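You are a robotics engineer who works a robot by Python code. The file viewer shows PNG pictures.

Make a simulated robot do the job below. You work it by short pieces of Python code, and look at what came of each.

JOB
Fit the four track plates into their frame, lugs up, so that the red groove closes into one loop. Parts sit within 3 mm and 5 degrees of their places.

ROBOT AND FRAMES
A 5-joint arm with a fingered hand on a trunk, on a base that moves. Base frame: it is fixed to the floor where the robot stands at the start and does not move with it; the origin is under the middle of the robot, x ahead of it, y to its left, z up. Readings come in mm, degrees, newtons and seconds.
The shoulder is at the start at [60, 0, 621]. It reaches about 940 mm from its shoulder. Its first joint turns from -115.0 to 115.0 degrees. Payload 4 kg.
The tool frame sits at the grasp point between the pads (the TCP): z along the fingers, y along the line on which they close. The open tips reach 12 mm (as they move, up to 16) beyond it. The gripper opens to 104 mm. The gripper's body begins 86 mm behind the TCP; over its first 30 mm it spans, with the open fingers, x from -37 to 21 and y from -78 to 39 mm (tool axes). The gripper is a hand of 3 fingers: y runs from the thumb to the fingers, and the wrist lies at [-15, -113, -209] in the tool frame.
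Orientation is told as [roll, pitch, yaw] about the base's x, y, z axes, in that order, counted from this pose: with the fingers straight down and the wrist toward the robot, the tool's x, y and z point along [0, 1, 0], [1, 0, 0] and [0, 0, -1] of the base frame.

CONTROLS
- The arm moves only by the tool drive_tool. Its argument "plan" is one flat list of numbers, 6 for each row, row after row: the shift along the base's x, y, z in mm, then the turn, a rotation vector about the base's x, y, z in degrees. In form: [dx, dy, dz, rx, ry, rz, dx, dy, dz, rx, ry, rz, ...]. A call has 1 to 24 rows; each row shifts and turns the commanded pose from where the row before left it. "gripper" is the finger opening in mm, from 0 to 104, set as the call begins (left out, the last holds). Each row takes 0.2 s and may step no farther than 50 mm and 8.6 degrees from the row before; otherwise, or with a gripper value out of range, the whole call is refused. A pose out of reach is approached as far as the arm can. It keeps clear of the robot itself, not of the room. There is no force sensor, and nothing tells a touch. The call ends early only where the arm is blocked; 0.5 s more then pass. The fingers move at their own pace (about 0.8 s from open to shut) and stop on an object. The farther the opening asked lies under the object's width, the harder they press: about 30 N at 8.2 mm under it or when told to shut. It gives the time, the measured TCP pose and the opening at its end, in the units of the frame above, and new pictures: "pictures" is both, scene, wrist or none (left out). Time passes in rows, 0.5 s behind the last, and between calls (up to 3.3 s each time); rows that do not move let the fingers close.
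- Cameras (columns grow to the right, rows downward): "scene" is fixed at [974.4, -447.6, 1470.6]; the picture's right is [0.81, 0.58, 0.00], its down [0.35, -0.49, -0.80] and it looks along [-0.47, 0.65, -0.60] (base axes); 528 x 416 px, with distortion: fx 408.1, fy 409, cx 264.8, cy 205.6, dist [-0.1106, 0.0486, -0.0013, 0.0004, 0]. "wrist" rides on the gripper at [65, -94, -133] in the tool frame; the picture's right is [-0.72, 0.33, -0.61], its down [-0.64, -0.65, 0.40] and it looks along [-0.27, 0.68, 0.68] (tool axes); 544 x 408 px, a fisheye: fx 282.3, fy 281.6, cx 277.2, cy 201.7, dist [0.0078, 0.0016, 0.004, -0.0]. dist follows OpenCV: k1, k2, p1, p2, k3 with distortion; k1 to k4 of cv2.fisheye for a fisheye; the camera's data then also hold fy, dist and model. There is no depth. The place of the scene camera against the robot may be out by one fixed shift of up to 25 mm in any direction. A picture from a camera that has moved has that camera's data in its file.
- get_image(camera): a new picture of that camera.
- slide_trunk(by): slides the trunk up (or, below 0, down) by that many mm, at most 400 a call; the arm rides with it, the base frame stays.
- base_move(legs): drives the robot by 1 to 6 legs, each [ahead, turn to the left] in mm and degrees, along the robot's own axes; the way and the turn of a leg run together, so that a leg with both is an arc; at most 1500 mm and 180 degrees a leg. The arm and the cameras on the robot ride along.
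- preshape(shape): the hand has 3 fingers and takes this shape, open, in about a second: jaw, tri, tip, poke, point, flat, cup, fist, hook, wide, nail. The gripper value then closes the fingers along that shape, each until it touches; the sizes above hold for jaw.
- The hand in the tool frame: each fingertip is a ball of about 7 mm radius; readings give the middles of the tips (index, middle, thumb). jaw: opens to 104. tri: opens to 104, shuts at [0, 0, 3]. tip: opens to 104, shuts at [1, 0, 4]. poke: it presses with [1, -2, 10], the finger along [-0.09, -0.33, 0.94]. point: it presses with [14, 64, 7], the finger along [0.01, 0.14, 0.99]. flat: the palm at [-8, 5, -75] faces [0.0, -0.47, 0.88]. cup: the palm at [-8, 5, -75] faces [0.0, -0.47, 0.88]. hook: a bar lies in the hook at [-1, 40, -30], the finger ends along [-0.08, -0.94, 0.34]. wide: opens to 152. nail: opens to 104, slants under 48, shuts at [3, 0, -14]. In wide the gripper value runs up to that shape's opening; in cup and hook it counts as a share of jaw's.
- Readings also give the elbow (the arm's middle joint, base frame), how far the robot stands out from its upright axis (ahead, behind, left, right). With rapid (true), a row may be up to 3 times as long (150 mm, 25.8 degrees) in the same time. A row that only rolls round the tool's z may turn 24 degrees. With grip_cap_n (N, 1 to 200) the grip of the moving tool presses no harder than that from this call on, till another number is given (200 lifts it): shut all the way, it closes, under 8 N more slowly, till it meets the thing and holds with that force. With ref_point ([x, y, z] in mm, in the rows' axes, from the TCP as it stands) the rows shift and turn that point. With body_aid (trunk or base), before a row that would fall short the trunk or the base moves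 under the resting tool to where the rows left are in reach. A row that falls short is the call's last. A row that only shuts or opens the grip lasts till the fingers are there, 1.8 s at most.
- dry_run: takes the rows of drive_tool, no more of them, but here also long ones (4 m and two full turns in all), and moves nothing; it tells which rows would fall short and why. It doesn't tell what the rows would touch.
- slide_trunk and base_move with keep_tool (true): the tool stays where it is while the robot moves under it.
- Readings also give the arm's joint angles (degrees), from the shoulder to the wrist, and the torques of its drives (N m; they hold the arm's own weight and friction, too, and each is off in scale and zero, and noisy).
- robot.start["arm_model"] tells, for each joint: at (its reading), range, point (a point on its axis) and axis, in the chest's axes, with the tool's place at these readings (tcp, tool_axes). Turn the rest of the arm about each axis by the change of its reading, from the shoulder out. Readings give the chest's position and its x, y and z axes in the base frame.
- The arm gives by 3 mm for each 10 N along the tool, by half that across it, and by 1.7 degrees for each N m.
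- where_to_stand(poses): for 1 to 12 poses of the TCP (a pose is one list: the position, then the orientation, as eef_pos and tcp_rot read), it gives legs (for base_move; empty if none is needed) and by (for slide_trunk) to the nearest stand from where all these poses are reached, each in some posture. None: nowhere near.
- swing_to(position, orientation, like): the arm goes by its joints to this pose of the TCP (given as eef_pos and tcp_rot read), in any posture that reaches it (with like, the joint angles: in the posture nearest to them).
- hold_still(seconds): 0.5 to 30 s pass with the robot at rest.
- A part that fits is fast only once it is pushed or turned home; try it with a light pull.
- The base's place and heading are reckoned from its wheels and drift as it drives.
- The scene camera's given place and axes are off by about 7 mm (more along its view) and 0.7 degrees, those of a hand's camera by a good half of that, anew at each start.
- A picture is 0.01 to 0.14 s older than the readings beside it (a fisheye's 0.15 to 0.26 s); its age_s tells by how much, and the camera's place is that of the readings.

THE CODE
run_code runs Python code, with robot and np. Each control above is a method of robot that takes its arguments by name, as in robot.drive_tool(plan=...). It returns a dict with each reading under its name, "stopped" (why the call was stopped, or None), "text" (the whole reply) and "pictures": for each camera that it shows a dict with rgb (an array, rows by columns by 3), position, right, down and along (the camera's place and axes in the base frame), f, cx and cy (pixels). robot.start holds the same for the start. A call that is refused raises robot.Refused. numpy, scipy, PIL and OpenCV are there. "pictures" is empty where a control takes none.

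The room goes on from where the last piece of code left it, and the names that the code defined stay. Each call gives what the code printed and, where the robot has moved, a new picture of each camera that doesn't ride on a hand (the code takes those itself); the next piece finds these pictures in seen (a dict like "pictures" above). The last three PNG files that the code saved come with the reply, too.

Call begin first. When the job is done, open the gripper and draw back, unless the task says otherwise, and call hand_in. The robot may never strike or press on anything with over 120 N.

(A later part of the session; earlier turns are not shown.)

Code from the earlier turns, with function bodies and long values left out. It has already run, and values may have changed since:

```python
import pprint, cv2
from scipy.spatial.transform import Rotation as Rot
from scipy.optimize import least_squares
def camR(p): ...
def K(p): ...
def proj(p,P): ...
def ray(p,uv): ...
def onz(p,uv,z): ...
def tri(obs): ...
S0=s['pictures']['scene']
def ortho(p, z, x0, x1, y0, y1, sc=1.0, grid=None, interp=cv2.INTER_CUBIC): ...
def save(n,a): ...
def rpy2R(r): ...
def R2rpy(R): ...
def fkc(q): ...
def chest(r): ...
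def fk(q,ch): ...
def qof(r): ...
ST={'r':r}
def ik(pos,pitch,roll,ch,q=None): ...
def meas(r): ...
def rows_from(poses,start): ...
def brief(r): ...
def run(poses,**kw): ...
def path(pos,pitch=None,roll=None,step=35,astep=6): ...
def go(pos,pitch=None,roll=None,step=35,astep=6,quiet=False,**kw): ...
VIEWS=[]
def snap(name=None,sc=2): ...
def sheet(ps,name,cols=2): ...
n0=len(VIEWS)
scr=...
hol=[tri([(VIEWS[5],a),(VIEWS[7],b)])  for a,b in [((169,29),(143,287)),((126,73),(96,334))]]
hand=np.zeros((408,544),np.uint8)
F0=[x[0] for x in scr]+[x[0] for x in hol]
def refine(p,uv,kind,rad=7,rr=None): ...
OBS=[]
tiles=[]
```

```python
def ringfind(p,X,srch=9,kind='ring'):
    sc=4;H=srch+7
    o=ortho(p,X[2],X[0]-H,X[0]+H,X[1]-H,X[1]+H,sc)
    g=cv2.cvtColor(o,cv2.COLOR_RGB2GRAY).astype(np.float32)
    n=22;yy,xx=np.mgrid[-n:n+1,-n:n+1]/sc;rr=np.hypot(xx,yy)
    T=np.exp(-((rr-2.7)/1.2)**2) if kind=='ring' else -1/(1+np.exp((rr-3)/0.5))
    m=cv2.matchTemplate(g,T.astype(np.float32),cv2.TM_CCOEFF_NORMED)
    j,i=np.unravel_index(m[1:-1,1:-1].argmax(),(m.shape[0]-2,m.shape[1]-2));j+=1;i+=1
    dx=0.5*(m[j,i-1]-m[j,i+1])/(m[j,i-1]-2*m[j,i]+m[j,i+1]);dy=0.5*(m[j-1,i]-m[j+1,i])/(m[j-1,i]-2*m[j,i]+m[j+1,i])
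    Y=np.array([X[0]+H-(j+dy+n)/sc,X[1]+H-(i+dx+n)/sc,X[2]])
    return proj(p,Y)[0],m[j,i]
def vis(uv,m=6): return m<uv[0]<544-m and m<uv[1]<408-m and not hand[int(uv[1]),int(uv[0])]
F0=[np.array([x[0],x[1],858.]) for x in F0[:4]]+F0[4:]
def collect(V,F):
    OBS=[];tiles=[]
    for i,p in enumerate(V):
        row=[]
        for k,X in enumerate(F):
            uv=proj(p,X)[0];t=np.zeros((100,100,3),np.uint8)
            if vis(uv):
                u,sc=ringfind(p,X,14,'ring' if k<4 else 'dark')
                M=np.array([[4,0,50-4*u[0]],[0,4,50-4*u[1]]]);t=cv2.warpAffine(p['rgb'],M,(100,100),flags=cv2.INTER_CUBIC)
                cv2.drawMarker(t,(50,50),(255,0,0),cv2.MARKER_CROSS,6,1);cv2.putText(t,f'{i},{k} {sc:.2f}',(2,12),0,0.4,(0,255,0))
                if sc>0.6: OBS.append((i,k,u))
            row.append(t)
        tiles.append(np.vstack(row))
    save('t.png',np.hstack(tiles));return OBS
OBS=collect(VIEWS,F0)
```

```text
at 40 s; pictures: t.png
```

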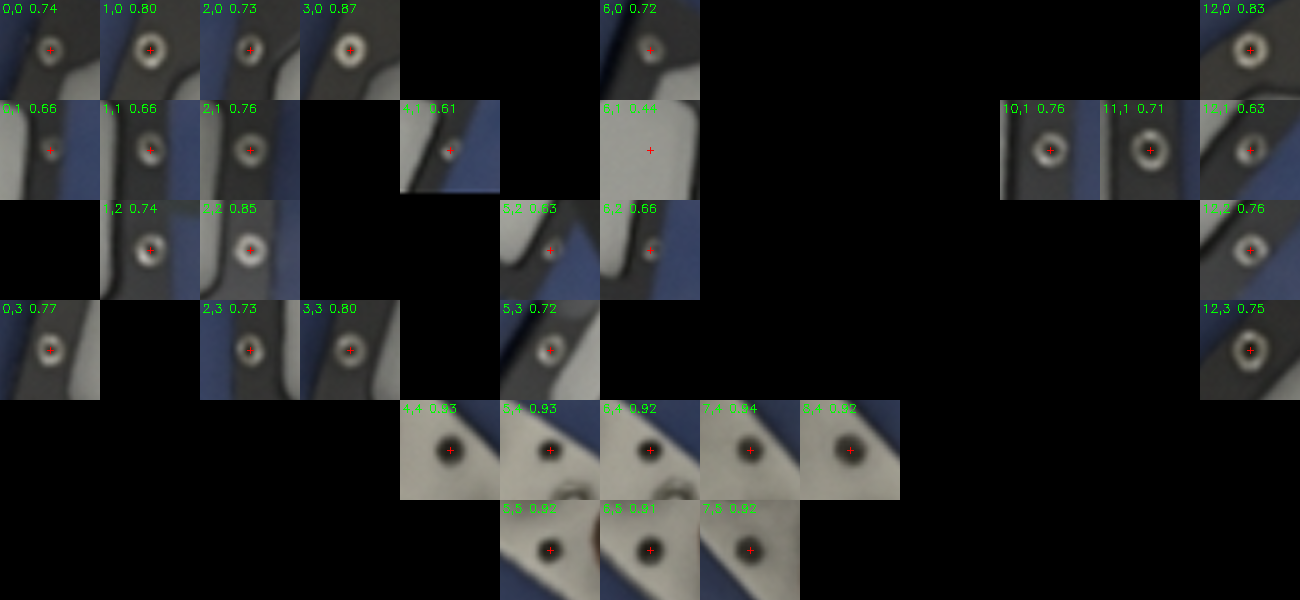

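```python
CT=np.mean([meas(p['r'])[1].T@(p['position']-meas(p['r'])[0]) for p in VIEWS],0)
CR=Rot.from_matrix(np.array([(camR(p)@meas(p['r'])[1]).T for p in VIEWS])).mean().as_matrix() # cam->tool
print(CT,CR.T)
def toolpose(p):
    Rc=Rot.from_matrix(camR(p).T).as_matrix();R1=Rc@CR.T;P1=p['position']-R1@CT
    P2,R2=meas(p['r']);P3,R3,_=fk(qof(p['r']),chest(p['r']))
    return (P1+P2+P3)/3,Rot.from_matrix(np.array([R1,R2,R3])).mean().as_matrix()
def rv(v): return Rot.from_rotvec(v,degrees=True).as_matrix()
def mkcam(p,P,R,m):
    q=dict(p);Rc=R@rv(m[3:6])@CR;q['position']=P+R@(CT+m[:3]);q['right'],q['down'],q['along']=Rc.T;q['P']=P;q['R']=R
    return q
def ba(V,OBS,F,sp=0.6,sr=0.08):
    TP=[toolpose(p) for p in V];nv=len(V);nf=len(F)
    def cams(x):
        d=x[6+3*nf:].reshape(nv,6)
        return [mkcam(V[i],TP[i][0]+d[i,:3],rv(d[i,3:])@TP[i][1],x[:6]) for i in range(nv)]
    def f(x):
        C=cams(x);X=x[6:6+3*nf].reshape(nf,3);d=x[6+3*nf:].reshape(nv,6)
        return np.r_[np.concatenate([(proj(C[i],X[k])[0]-u)/0.25 for i,k,u in OBS]),(d[:,:3]/sp).ravel(),(d[:,3:]/sr).ravel(),x[:3]/5,x[3:6]/0.6]
    so=least_squares(f,np.r_[np.zeros(6),np.ravel(F),np.zeros(6*nv)])
    cov=np.linalg.inv(so.jac.T@so.jac);sd=np.sqrt(np.diag(cov))
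    print('mount',so.x[:6],'sd',sd[:6]);print(np.c_[so.x[6:6+3*nf].reshape(nf,3),sd[6:6+3*nf].reshape(nf,3)])
    print('px rms',np.sqrt(np.mean(so.fun[:2*len(OBS)]**2))*0.25,'cost',2*so.cost,'dof',2*len(OBS)-3*nf)
    print(so.x[6+3*nf:].reshape(nv,6))
    return so.x[:6],so.x[6:6+3*nf].reshape(nf,3),cams(so.x)
MOUNT,FX,CAMS=ba(VIEWS,OBS,F0)
```

```text
[  64.41  -93.84 -132.93] [[-0.72  0.33 -0.61]
 [-0.64 -0.65  0.4 ]
 [-0.27  0.68  0.68]]
mount [ 3.34 -7.86 -3.89 -0.07  0.16  0.19] sd [1.15 0.99 0.95 0.16 0.11 0.08]
[[ 670.53   99.7   874.98    0.93    1.08    1.15]
 [ 737.81 -118.47  874.01    0.94    1.05    1.4 ]
 [ 622.9  -154.16  874.38    0.85    1.01    1.31]
 [ 555.67   63.92  875.25    0.83    0.98    1.2 ]
 [ 568.09  362.65  866.86    1.03    1.02    1.4 ]
 [ 491.82  339.11  866.21    0.93    1.02    1.54]]
px rms 0.08446532523218664 cost 18.73374854868236 dof 44
[[-0.36  0.17  0.22 -0.03  0.    0.05]
 [-0.21 -0.12 -0.09 -0.    0.02 -0.01]
 [ 0.03  0.06  0.2   0.03 -0.   -0.08]
 [-0.17 -0.25 -0.08 -0.01  0.01 -0.  ]
 [ 0.09  0.44  0.09  0.03  0.   -0.01]
 [ 0.54 -0.42  0.04 -0.03 -0.02  0.02]
 [ 0.1   0.21  0.16 -0.01 -0.01  0.02]
 [-0.05 -0.33  0.07 -0.02  0.   -0.  ]
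 [ 0.05  0.07 -0.    0.   -0.   -0.  ]
 [-0.    0.    0.    0.    0.   -0.  ]
 [ 0.26  0.41 -0.2   0.02 -0.02 -0.01]
 [ 0.02 -0.07  0.01 -0.   -0.    0.  ]
 [-0.31 -0.17 -0.42 -0.01  0.    0.03]]
at 40 s; pictures: none, as the robot has not moved
```

```python
def crop(p,u0,v0,w,h,sc=6,gain=1.0):
    M=np.array([[sc,0,-sc*u0],[0,sc,-sc*v0]],float)
    o=cv2.warpAffine(p['rgb'],M,(w*sc,h*sc),flags=cv2.INTER_CUBIC)
    return np.clip(o.astype(float)*gain,0,255).astype(np.uint8)
def drawtips(c,u0,v0,w,h,sc=5,gain=1.6):
    o=crop(c,u0,v0,w,h,sc,gain)
    for t in c['r']['fingertips']:
        X=c['P']+c['R']@np.array(t);uv=proj(c,X)[0];rad=7/np.linalg.norm(X-c['position'])*282
        cv2.circle(o,tuple(np.round((uv-[u0,v0])*sc).astype(int)),int(rad*sc),(255,0,0),1)
    return o
save('t.png',drawtips(CAMS[9],200,150,160,220,5))
ims=[ortho(CAMS[i],868,x-80,x+80,y-80,y+80,4,20) for i,x,y in [(10,890,-20),(9,700,330),(6,500,225),(8,590,510)]]
sheet(ims,'o.png',2)
```

```text
at 40 s; pictures: t.png, o.png
```

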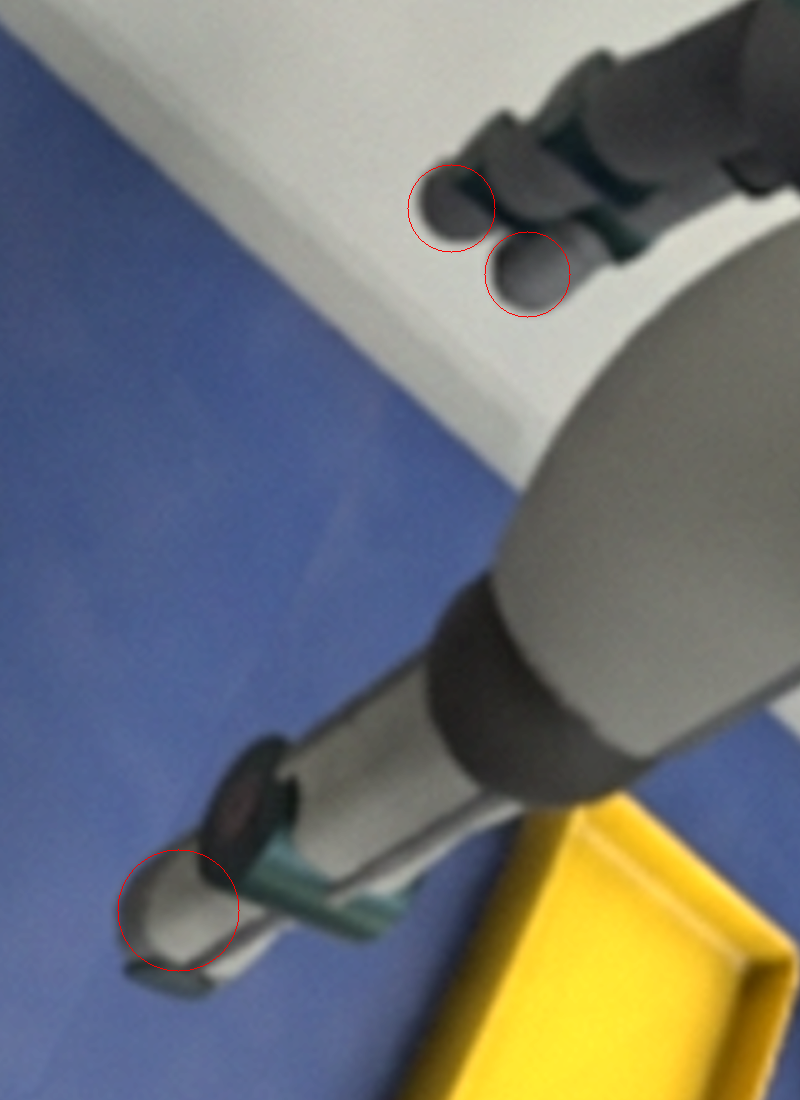

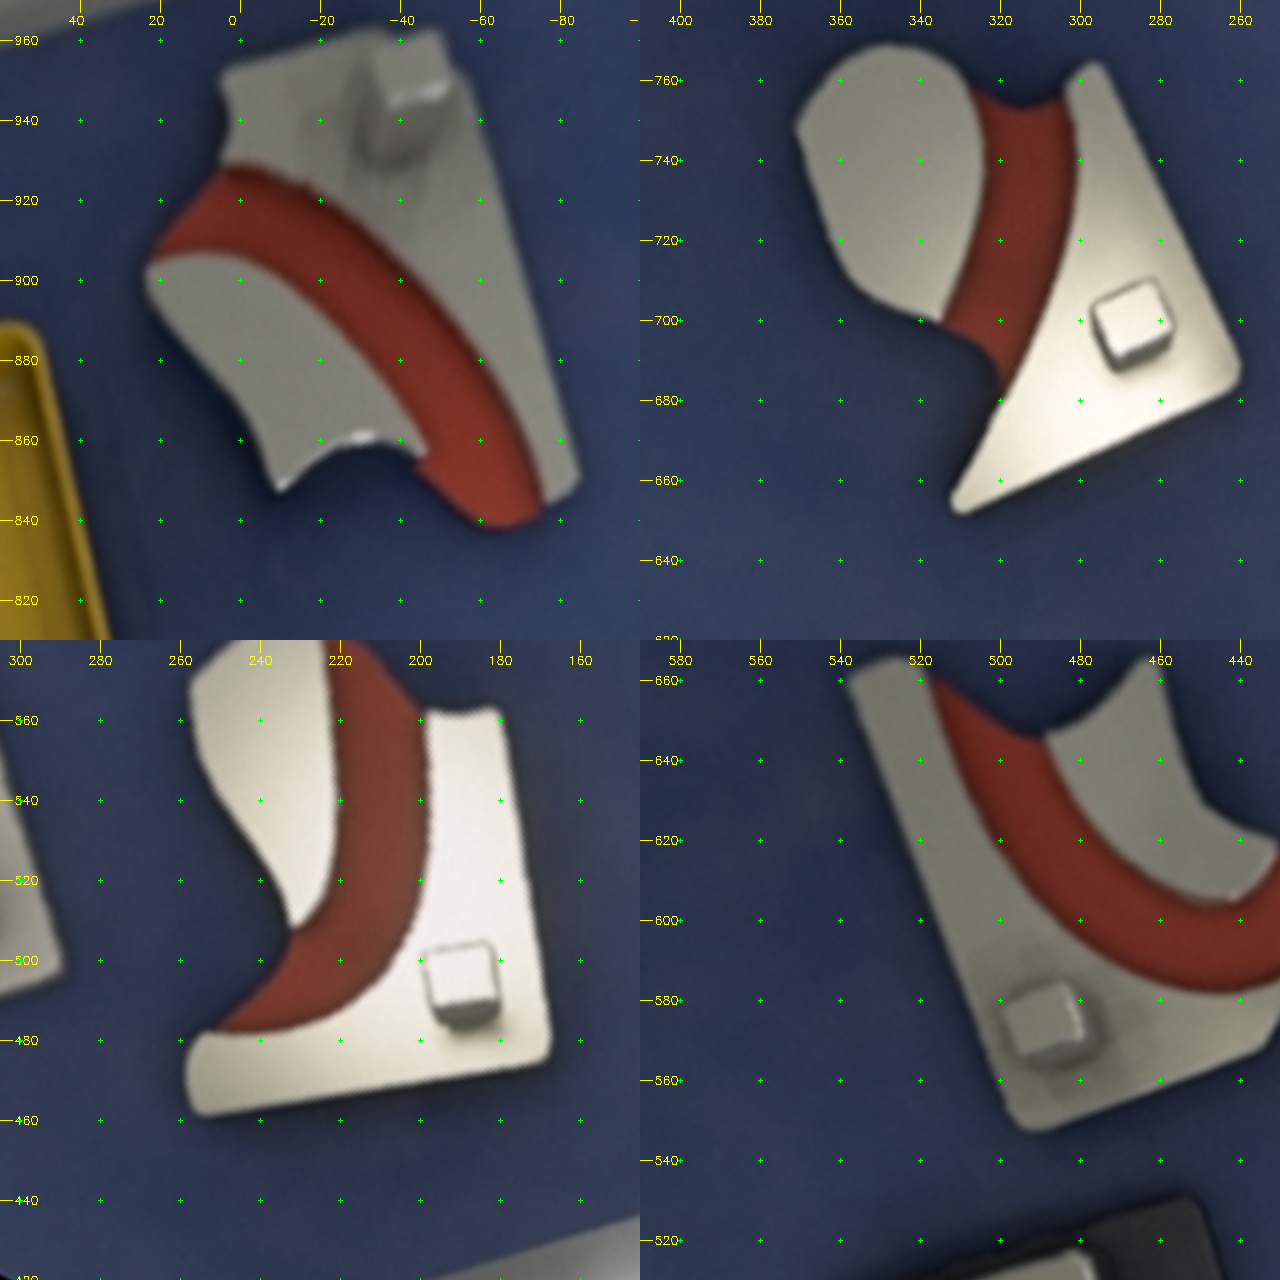

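```python
def sweep(cs,x,y,H,zs,feat='gray',sc=2):
    out=[]
    for z in zs:
        gs=[]
        for c in cs:
            o=ortho(c,z,x-H,x+H,y-H,y+H,sc).astype(np.float32)+3
            g=o.mean(2) if feat=='gray' else (np.log(o[...,0]/o[...,1]) if feat=='red' else np.log(o[...,2]/o[...,1]))
            if feat=='tex': g=o.mean(2); g=cv2.GaussianBlur(g,(0,0),2*sc)-cv2.GaussianBlur(g,(0,0),8*sc)
            g=(g-g.mean())/g.std();gs.append(g)
        out.append(np.mean([(gs[a]*gs[b]).mean() for a in range(len(gs)) for b in range(a)]))
    out=np.array(out);return zs[out.argmax()],out.max().round(3)
zs=np.arange(850,900,0.5)
print('red B',sweep([CAMS[i] for i in (0,4,9)],720,315,35,zs,'red'),sweep([CAMS[i] for i in (6,4,9)],720,315,35,zs,'red'))
print('red C',sweep([CAMS[i] for i in (4,5,6)],530,215,35,zs,'red'))
print('red A',sweep([CAMS[i] for i in (1,3,10,11)],890,-30,35,zs,'red'))
print('tex',sweep([CAMS[i] for i in (0,3,4,9)],720,200,35,zs,'tex'),sweep([CAMS[i] for i in (1,2,10,11)],790,-40,25,zs,'tex'),sweep([CAMS[i] for i in (7,8,9,4)],740,450,35,zs,'tex'))
ims=[ortho(CAMS[i],872,x-50,x+50,y-50,y+50,5,10) for i,x,y in [(0,690,295),(4,690,295),(9,690,295),(3,690,295),(6,690,295),(8,690,295)]]
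sheet(ims,'o.png',3)
```

```text
red B (np.float64(871.0), np.float32(0.982)) (np.float64(872.0), np.float32(0.97))
red C (np.float64(870.0), np.float32(0.98))
red A (np.float64(872.5), np.float32(0.992))
tex (np.float64(857.5), np.float32(0.457)) (np.float64(861.5), np.float32(0.455)) (np.float64(858.0), np.float32(0.79))
at 40 s; pictures: o.png
```

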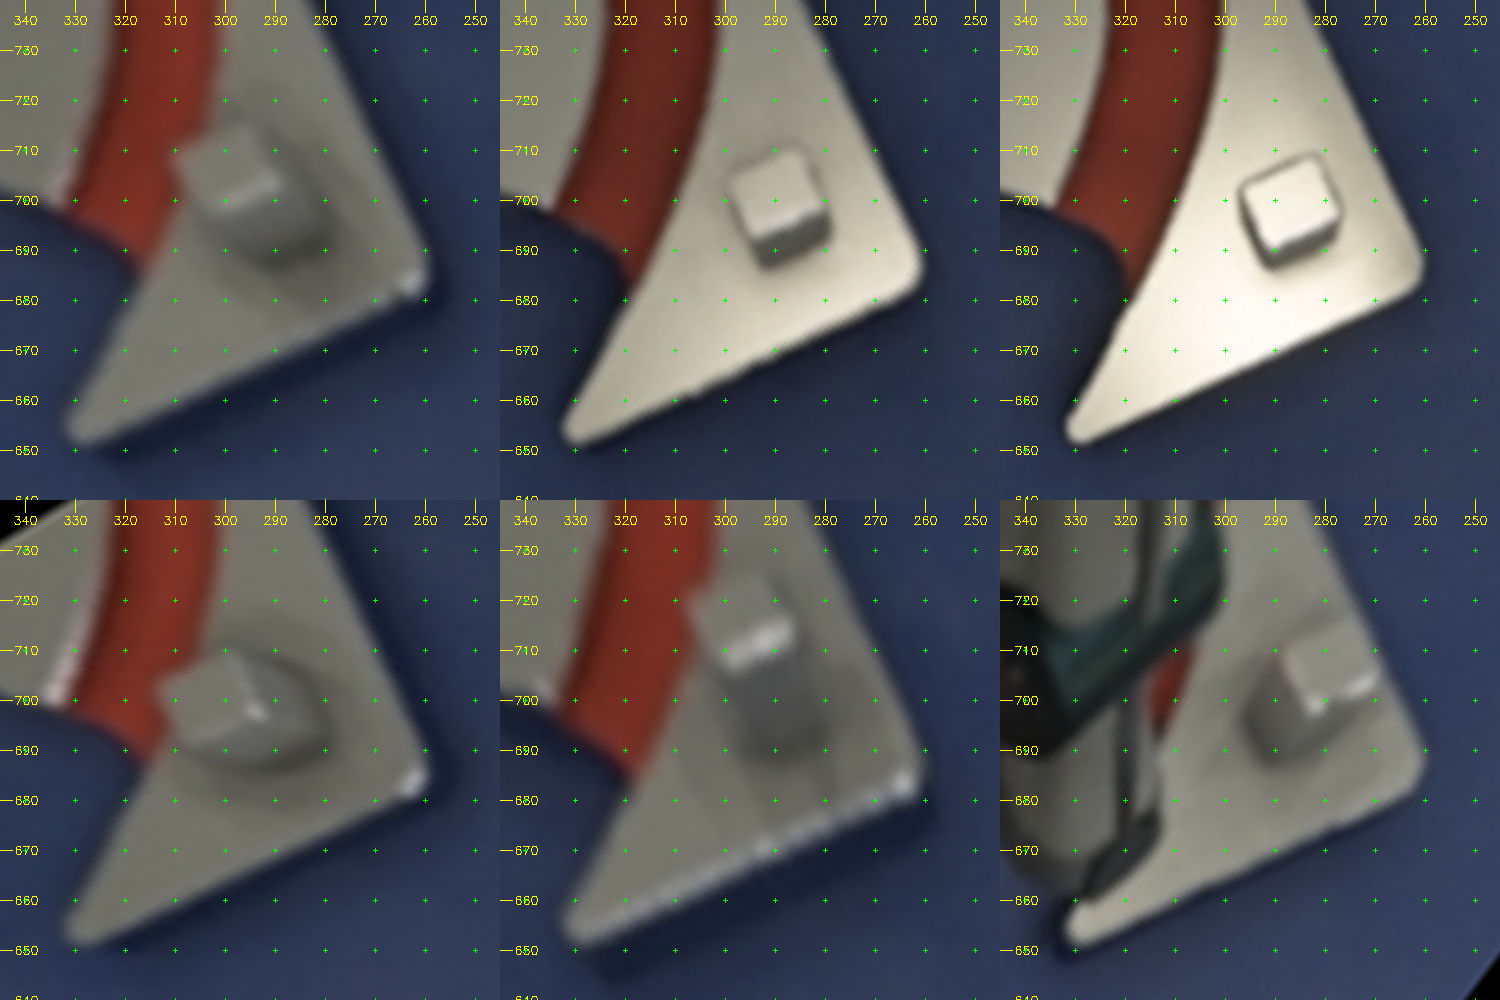

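```python
def tri_o(lst,z): return tri([(c,proj(c,[x,y,z])[0]) for c,x,y in lst])
print(tri_o([(CAMS[0],707.5,299.5),(CAMS[4],702.5,290.5),(CAMS[9],700,286.7),(CAMS[3],702,304),(CAMS[6],717,297),(CAMS[8],707.5,278)],872))
ims=[ortho(CAMS[i],872,x-80,x+80,y-80,y+80,4,20) for i,x,y in [(10,895,-25),(9,710,315),(6,520,215),(8,605,475)]]
sheet(ims,'o.png',2)
ims=[ortho(CAMS[i],874,520,790,-190,130,2.5,20) for i in (1,2,12,0)]
sheet(ims,'f.png',2)
```

```text
(array([695.21, 287.32, 892.8 ]), [array([-0.6, -0.1]), array([0.5, 0.5]), array([ 0.3, -0.5]), array([-0.2,  0.6]), array([0.2, 0.2]), array([ 0.2, -0.5])])
at 40 s; pictures: o.png, f.png
```

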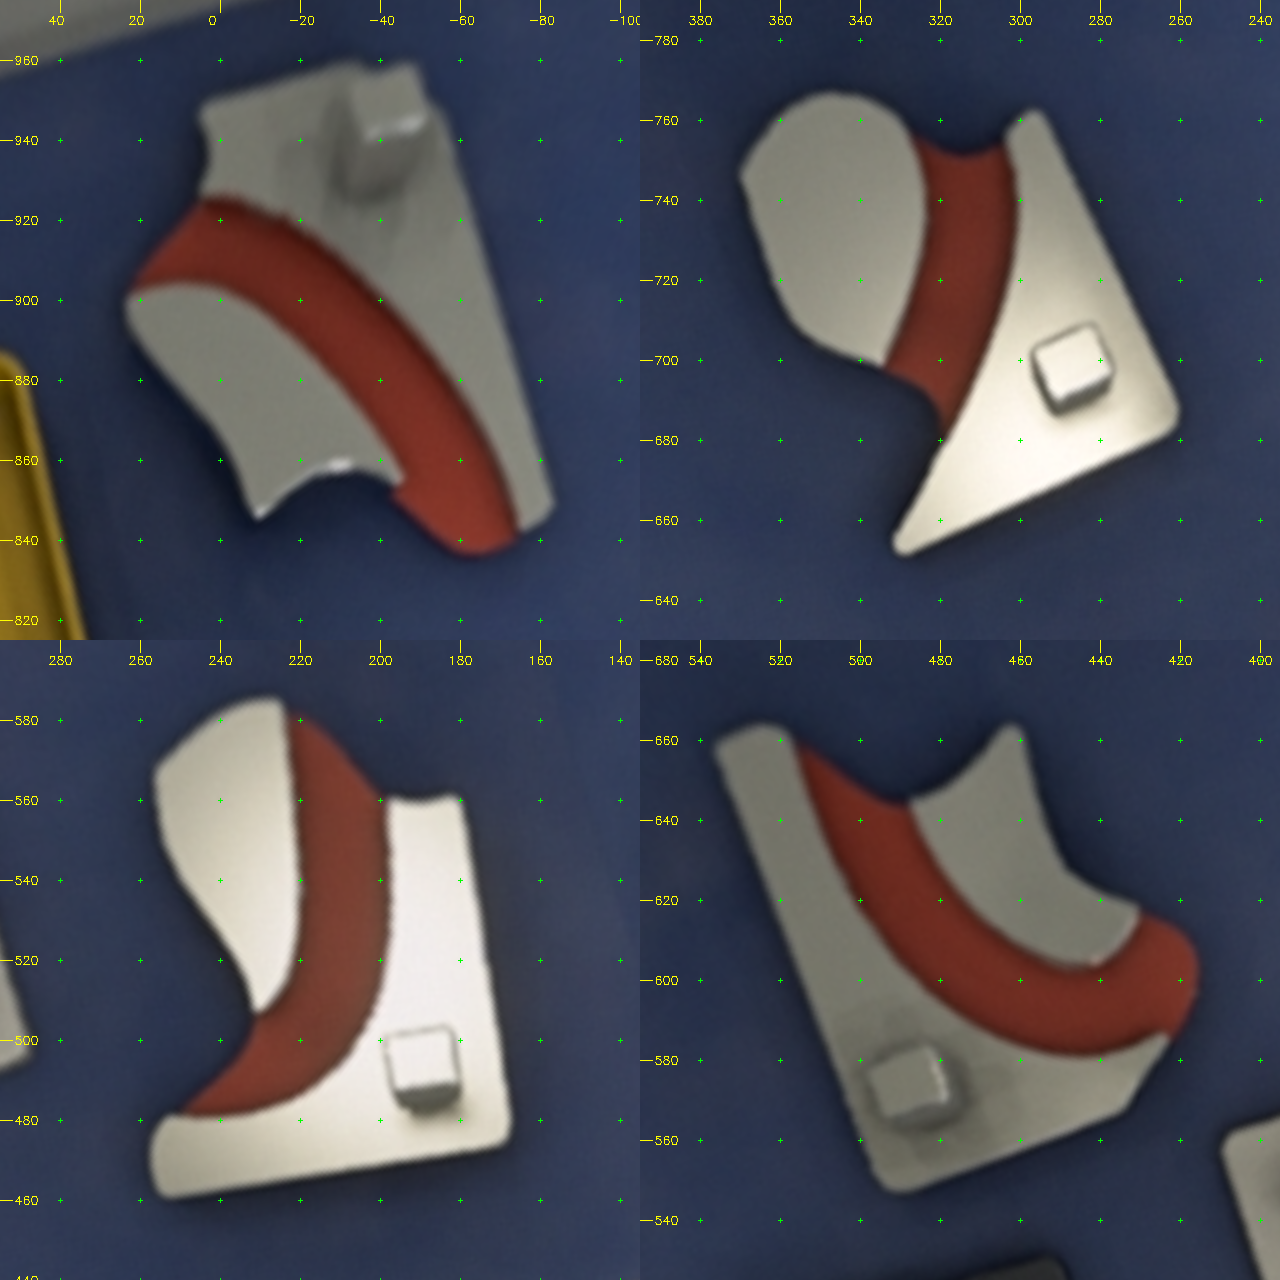

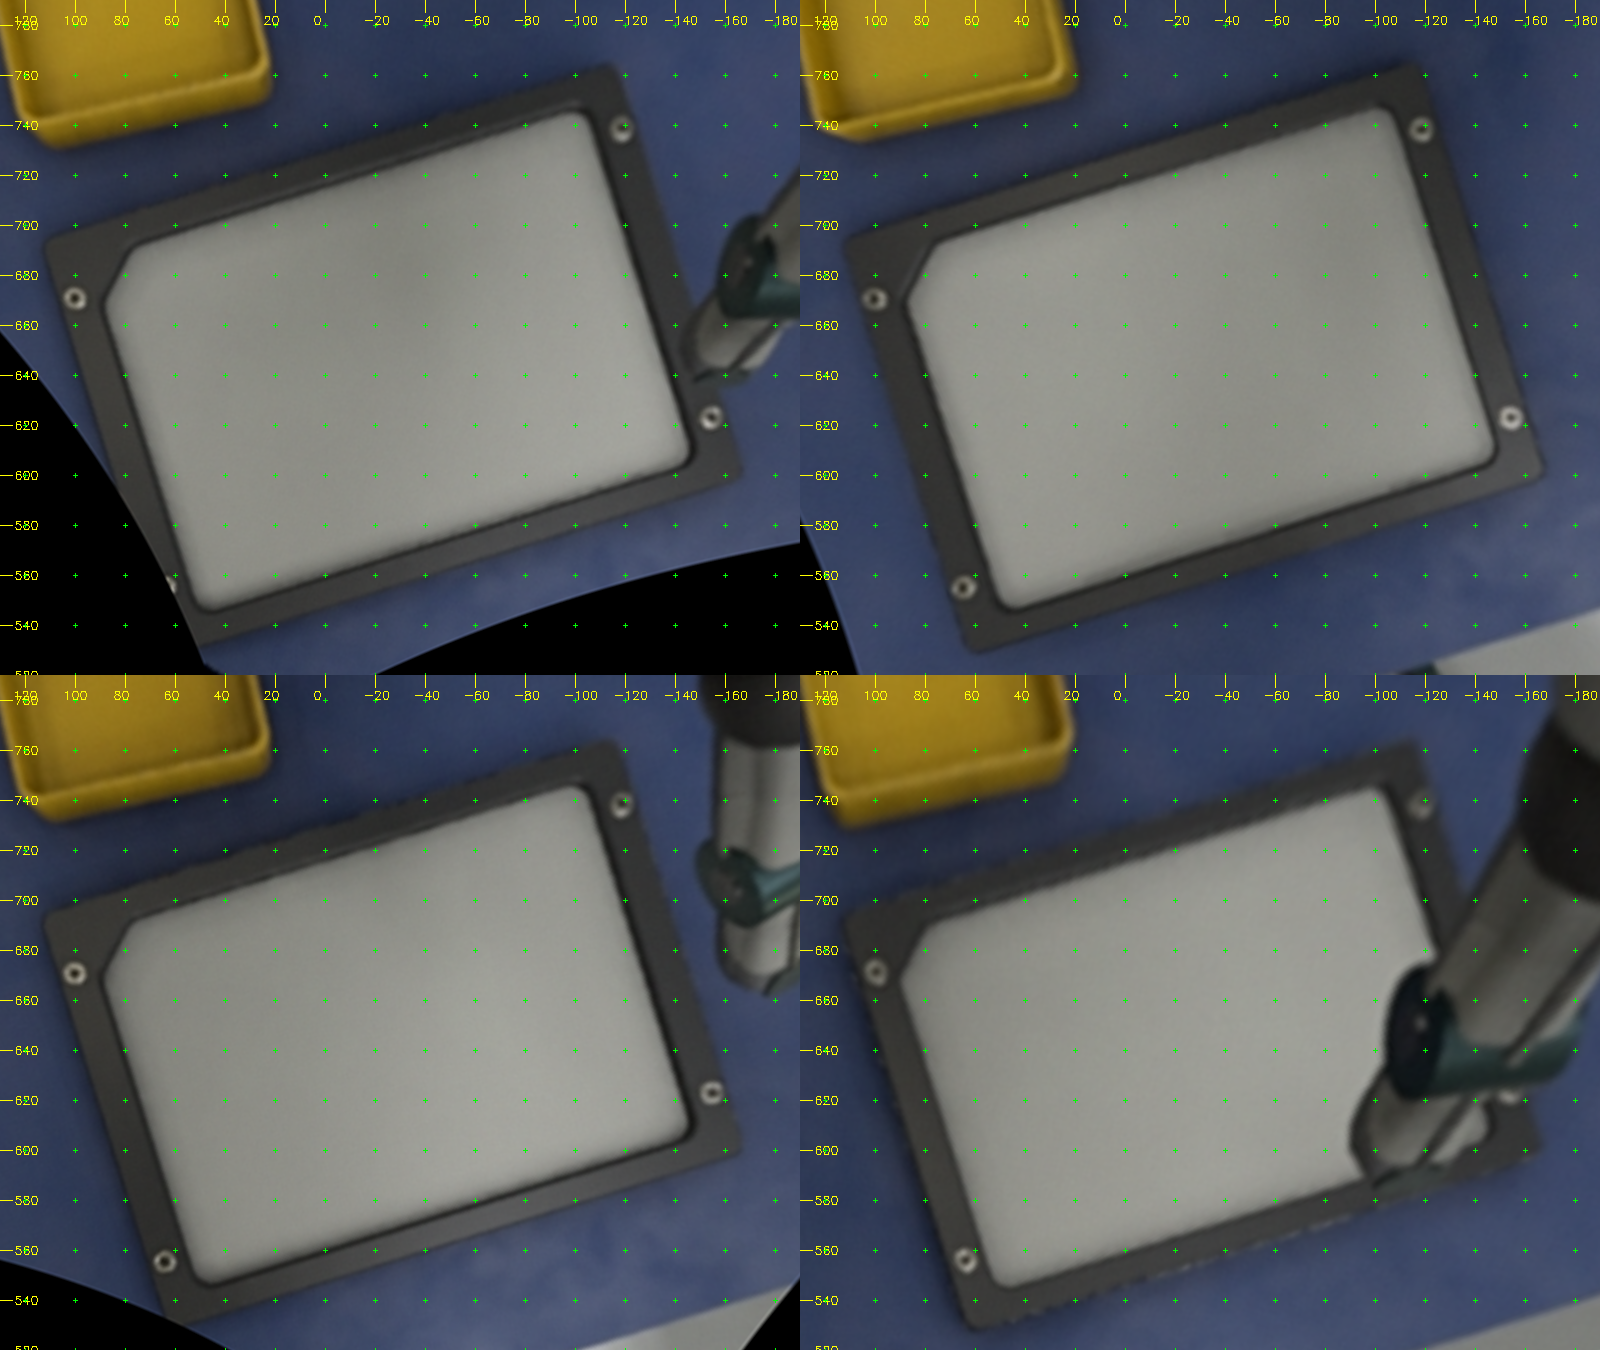

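```python
print(ST['r']['stands out'])
ZP=872.0
def plate_mask(c,x,y,H=85,sc=4,z=ZP,seed=None):
    o=ortho(c,z,x-H,x+H,y-H,y+H,sc).astype(np.float32)
    R_,G_,B_=o[...,0],o[...,1],o[...,2]
    m=((R_-B_)>-6)&(R_>55)
    n,lab=cv2.connectedComponents(m.astype(np.uint8))
    sx,sy=seed or (x,y)
    m=(lab==lab[int((x+H-sx)*sc),int((y+H-sy)*sc)]).astype(np.uint8)
    cs,_=cv2.findContours(m,cv2.RETR_EXTERNAL,cv2.CHAIN_APPROX_NONE);cc=max(cs,key=len)[:,0].astype(float)
    # sub-pixel refinement at half height of the red channel
    from scipy.ndimage import gaussian_filter1d,map_coordinates
    cc=gaussian_filter1d(cc,3,axis=0,mode='wrap')
    t=np.roll(cc,-3,0)-np.roll(cc,3,0);t/=np.linalg.norm(t,axis=1)[:,None];nn=np.c_[-t[:,1],t[:,0]]
    if m[int(cc[0,1]+6*nn[0,1]),int(cc[0,0]+6*nn[0,0])]: nn=-nn
    ss=np.arange(-9,9.1,0.25);pts=cc[:,None]+nn[:,None]*ss[None,:,None]
    pr=map_coordinates(R_,[pts[...,1],pts[...,0]],order=1)
    gr=-np.gradient(gaussian_filter1d(pr,6,axis=1),axis=1);off=ss[gr.argmax(1)]
    cc=gaussian_filter1d(cc+nn*gaussian_filter1d(off,3,mode='wrap')[:,None],2,axis=0,mode='wrap')
    return np.c_[x+H-cc[:,1]/sc,y+H-cc[:,0]/sc][::3],o
def r2(a): a=np.radians(a);return np.array([[np.cos(a),-np.sin(a)],[np.sin(a),np.cos(a)]])
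def fitcorner(C,c0,a0,l1=(25,50),l2=(25,75)):
    c0=np.array(c0,float)
    for it in range(4):
        L=(C-c0)@r2(a0)
        s1=(abs(L[:,1])<4)&(L[:,0]>l1[0])&(L[:,0]<l1[1]);s2=(abs(L[:,0])<4)&(L[:,1]>l2[0])&(L[:,1]<l2[1])
        def f(x):
            L=(C-x[:2])@r2(x[2]);return np.r_[L[s1,1],L[s2,0]]
        so=least_squares(f,[*c0,a0],loss='soft_l1',f_scale=0.3);c0=so.x[:2];a0=so.x[2]
    return c0,a0,np.sqrt(np.mean(so.fun**2))
PL={}
for n,i,x,y,c0,a0,l1,l2 in [('A',10,895,-25,(964,-52),104,(24,52),(35,110)),('B',9,710,315,(683,259),25,(10,75),(10,72)),('C',6,520,215,(474,167),7,(10,80),(10,80)),('D',8,605,475,(545,494),-69,(10,58),(45,112))]:
    C,o=plate_mask(CAMS[i],x,y)
    c,a,e=fitcorner(C,c0,a0,l1,l2);print(n,c,a,e)
    PL[n]=dict(C=(C-c)@r2(a),pose=np.r_[c,a],cam=CAMS[i])
FC=FX[:4,:2].mean(0);dv=(FX[0]+FX[3]-FX[1]-FX[2])[:2];FA=np.degrees(np.arctan2(dv[1],dv[0]))-90
print(FC,FA,(FX[:4,:2]-FC)@r2(FA))
import matplotlib;matplotlib.use('Agg');import matplotlib.pyplot as plt
hu,hv=74.5,102.5
TG={'A':(hu,hv,180),'C':(-hu,hv,270),'D':(-hu,-hv,0),'B':(hu,-hv,90)}
plt.figure(figsize=(13,10))
for n in PL:
    t=TG[n];Q=PL[n]['C']@r2(t[2]).T+t[:2];plt.plot(-Q[:,1],Q[:,0],label=n)
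plt.axis('equal');plt.grid();plt.legend();plt.tight_layout();plt.savefig('a.png')
```

```text
[784.0, 286.0, 326.0, 326.0]
A [964.78 -50.85] 105.71524486337857 0.14660963016606054
B [684.04 258.21] 24.927497863932036 0.07335439716440846
C [474.22 166.18] 8.87014107537933 0.15325342025928038
D [544.71 493.76] -69.31417836590462 0.08657658976156585
[646.73 -27.25] 17.13621633518281 [[  60.15  114.31]
 [  60.16 -114.01]
 [ -60.16 -114.25]
 [ -60.15  113.95]]
Traceback (most recent call last):
  File "code17", line 39, in <module>
    import matplotlib;matplotlib.use('Agg');import matplotlib.pyplot as plt
    ^^^^^^^^^^^^^^^^^
ModuleNotFoundError: No module named 'matplotlib'
at 40 s; pictures: none, as the robot has not moved
```

```python
def w2f(P): return (np.array(P)[...,:2]-FC)@r2(FA)
def f2w(P): return np.array(P)[...,:2]@r2(FA).T+FC
def orthoT(p,z,pose,u0,u1,v0,v1,sc=4):
    # top view in a frame with pose (x,y,ang) in world; up=+u, left=+v
    U,V=np.meshgrid(np.arange(u1,u0,-1/sc),np.arange(v1,v0,-1/sc),indexing='ij')
    W=np.c_[U.ravel(),V.ravel()]@r2(pose[2]).T+pose[:2]
    uv=proj(p,np.c_[W,np.full(len(W),z)]).astype(np.float32)
    return np.ascontiguousarray(cv2.remap(p['rgb'],uv[:,0].reshape(U.shape),uv[:,1].reshape(U.shape),cv2.INTER_CUBIC))
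FP=np.r_[FC,FA]
def poly(o,Q,u1,v1,sc,col,closed=True):
    cv2.polylines(o,[np.round(np.c_[(v1-Q[:,1])*sc,(u1-Q[:,0])*sc]*8).astype(np.int32)],closed,col,1,cv2.LINE_AA,3)
hu,hv=74.5,102.5
TG={'A':(hu,hv,180),'C':(-hu,hv,270),'D':(-hu,-hv,0),'B':(hu,-hv,90)}
def assemble(TG,sc=5,cam=None):
    o=orthoT(cam or CAMS[2],873,FP,-95,95,-125,125,sc)
    for n in PL:
        t=np.array(TG[n]);Q=PL[n]['C']@r2(t[2]).T+t[:2]
        M=np.zeros(o.shape[:2],np.uint8);cv2.fillPoly(M,[np.round(np.c_[(125-Q[:,1])*sc,(95-Q[:,0])*sc]).astype(np.int32)],1)
        a=PL[n]['pose'][2]-t[2];org=PL[n]['pose'][:2]-r2(a)@t[:2]
        im=orthoT(PL[n]['cam'],ZP,np.r_[org,a],-95,95,-125,125,sc);o[M>0]=im[M>0]
        poly(o,Q,95,125,sc,(0,0,255))
    return o
save('a.png',assemble(TG))
```

```text
at 40 s; pictures: a.png
```

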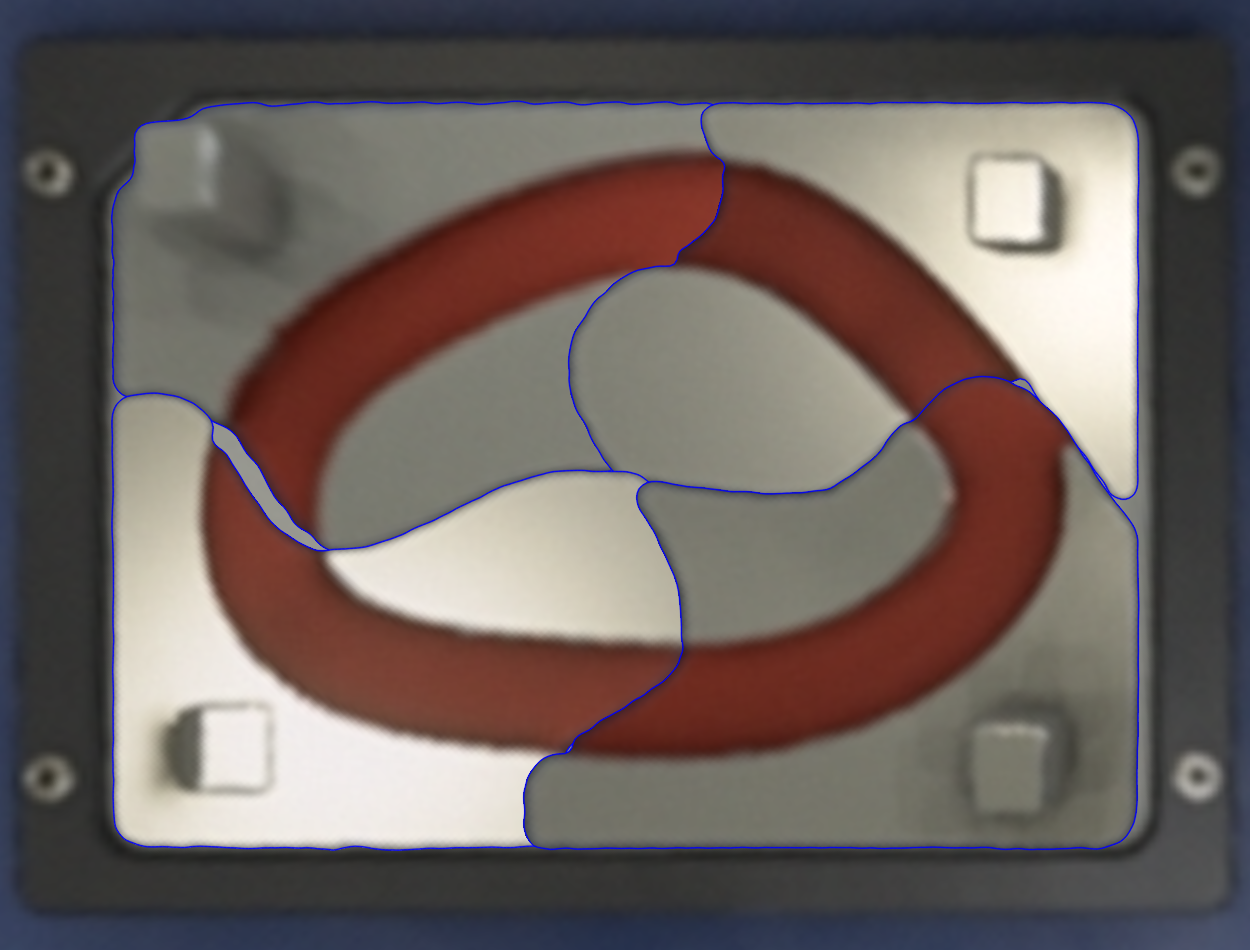

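```python
from scipy.ndimage import gaussian_filter1d,map_coordinates
def handfree(uv,hm=None):
    hm=hand if hm is None else hm
    ok=(uv[:,0]>3)&(uv[:,0]<540)&(uv[:,1]>3)&(uv[:,1]<404)&(np.hypot(uv[:,0]-277,uv[:,1]-202)<300)
    o=ok.copy();o[ok]=hm[uv[ok,1].astype(int),uv[ok,0].astype(int)]==0;return o
rows=[]
for i,c in enumerate(CAMS):
    g=c['rgb'][...,0].astype(float);cf=w2f(c['position'])
    for e,(n,h,l) in enumerate([((1,0),76,80),((-1,0),76,90),((0,1),105,55),((0,-1),105,65)]):
        n=np.array(n,float);t=np.array([-n[1],n[0]]);ss=np.arange(-9,9,0.1);res=[]
        for a in np.arange(-l,l,5.):
            P=f2w(n*(h+ss[:,None])+t*a);uv=proj(c,np.c_[P,np.full(len(P),870)])
            if not handfree(uv).all(): continue
            pr=map_coordinates(g,[uv[:,1],uv[:,0]],order=3);d=-np.gradient(gaussian_filter1d(pr,4));res.append(h+ss[d.argmax()])
        if len(res)>8:
            slope=(np.median(res)-cf@n)/(c['position'][2]-870);rows.append((e,i,np.median(res),np.std(res),slope))
for r_ in sorted(rows,key=lambda r:(r[0],r[4])): print(np.round(r_,2))
o=np.full((950,1250,3),255,np.uint8)
for n,col in zip('ABCD',[(255,0,0),(0,160,0),(0,0,255),(0,0,0)]):
    t=np.array(TG[n]);poly(o,PL[n]['C']@r2(t[2]).T+t[:2],95,125,5,col)
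save('a.png',o)
```

```text
[ 0.   10.   75.7   0.16 -0.05]
[ 0.   11.   75.5   0.14  0.08]
[ 0.    4.   76.    0.22  0.14]
[ 0.    2.   75.2   0.14  0.26]
[ 0.    3.   75.1   0.24  0.27]
[ 0.   12.   75.    0.15  0.34]
[ 0.    1.   74.7   0.15  0.43]
[ 0.    0.   74.8   0.25  0.5 ]
[ 1.    6.   74.8   0.1  -0.28]
[ 1.    0.   74.9   0.16 -0.1 ]
[ 1.    1.   75.1   0.12  0.1 ]
[ 1.    3.   75.    0.12  0.18]
[ 1.   12.   74.85  0.11  0.2 ]
[ 1.    2.   75.2   0.16  0.2 ]
[  2.     4.   105.     0.13  -0.59]
[  2.     6.   104.5    0.17  -0.55]
[  2.     0.   105.3    0.12  -0.09]
[  2.     3.   105.55   0.11   0.06]
[  2.    12.   105.3    0.12   0.23]
[  2.     1.   105.1    0.14   0.24]
[  2.     2.   104.8    0.12   0.51]
[  3.    11.   105.1    0.06   0.13]
[  3.     2.   105.3    0.12   0.13]
[  3.     1.   104.3    0.14   0.49]
[  3.    12.   104.4    0.08   0.52]
[  3.     6.   104.1    0.19   1.3 ]
at 40 s; pictures: a.png
```

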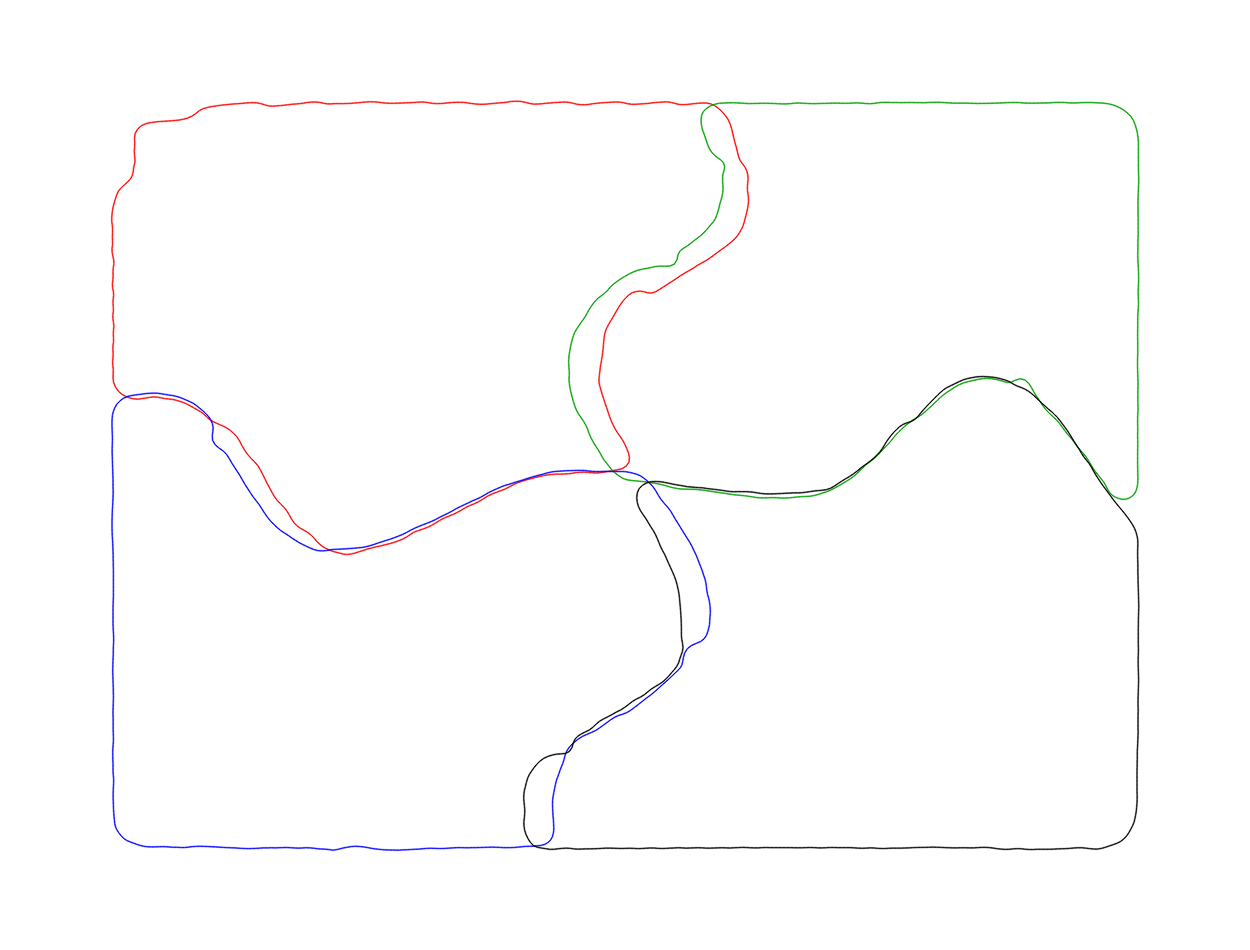

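```python
def cam_of(p,corr=None):
    P,R=toolpose(p)
    if corr is not None:
        A=rv([0,0,corr[2]]);P=A@P+[corr[0],corr[1],0];R=A@R
    return mkcam(p,P,R,MOUNT)
n0=len(VIEWS)
go([520,-200,1150],150,0)
go([300,-400,1250],165,0);snap()
go([60,-450,1300],165,0);snap()
go([-60,-420,1300],140,0);snap()
sheet(VIEWS[n0:],'w.png',3)
ims=[]
for p in [VIEWS[2]]+VIEWS[n0:]:
    c=cam_of(p);o=orthoT(c,0,np.array([0,0,FA]),-1000,1100,-1700,700,0.33)
    for u in range(-1000,1101,200):
        for v in range(-1600,701,200): cv2.drawMarker(o,(int((700-v)*.33),int((1100-u)*.33)),(255,0,0) if u==0 and v==0 else (0,255,0),cv2.MARKER_CROSS,6,1)
    ims.append(o)
sheet(ims,'o.png',2)
```

```text
t 43.1 pos [518.0, -200.7, 1148.9] rot [-0.2, 6.9, -25.2] w 103.6 q [25.4  4.1 81.6 64.3 -0.1] tq [  0.22 -10.7   -7.56  -0.58   0.02] stop None
t 45.5 pos [300.2, -398.3, 1248.5] rot [0.0, 21.8, -61.1] w 103.6 q [ 60.9  18.9  41.9 104.    0.3] tq [  0.56 -12.32  -6.3   -0.29   0.  ] stop None
Traceback (most recent call last):
  File "code20", line 10, in <module>
    go([60,-450,1300],165,0);snap()
    ~~^^^^^^^^^^^^^^^^^^^^^^
  File "code5", line 52, in go
    r=run(path(pos,pitch,roll,step,astep),**kw)
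          ~~~~^^^^^^^^^^^^^^^^^^^^^^^^^^^
  File "code5", line 38, in path
    assert ok,('unreachable',qe)
           ^^
AssertionError: ('unreachable', array([ 92.03,  30.44,  12.32, 122.24,   0.  ]))
at 46 s; pictures: scene
```

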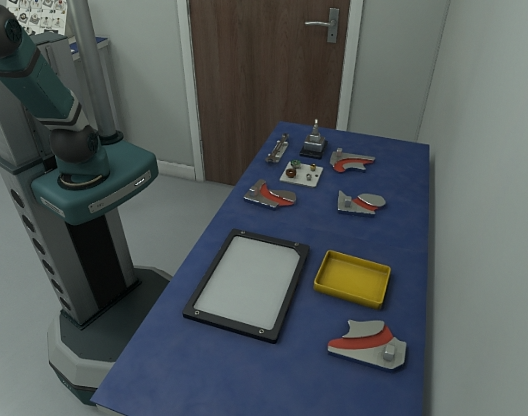

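```python
go([60,-450,1250],150,0);snap()
go([-60,-420,1250],140,0);snap()
sheet(VIEWS[n0:],'w.png',3)
ims=[]
for p in [VIEWS[2]]+VIEWS[n0:]:
    c=cam_of(p);o=orthoT(c,0,np.array([0,0,FA]),-1000,1100,-1700,700,0.33)
    for u in range(-1000,1101,200):
        for v in range(-1600,701,200): cv2.drawMarker(o,(int((700-v)*.33),int((1100-u)*.33)),(255,0,0) if u==0 and v==0 else (0,255,0),cv2.MARKER_CROSS,6,1)
    ims.append(o)
sheet(ims,'o.png',2)
```

```text
t 48.0 pos [58.4, -448.3, 1250.3] rot [0.1, 7.0, -92.5] w 103.6 q [92.2  0.9 68.1 80.9  0.3] tq [ 0.36 -9.29 -6.85 -0.65  0.04] stop None
t 50.0 pos [-59.9, -418.2, 1250.1] rot [0.1, -3.0, -108.2] w 103.6 q [108.   -9.   81.6  67.5   0.2] tq [ 0.53 -6.71 -7.54 -0.71  0.01] stop None
at 51 s; pictures: scene, w.png, o.png
```

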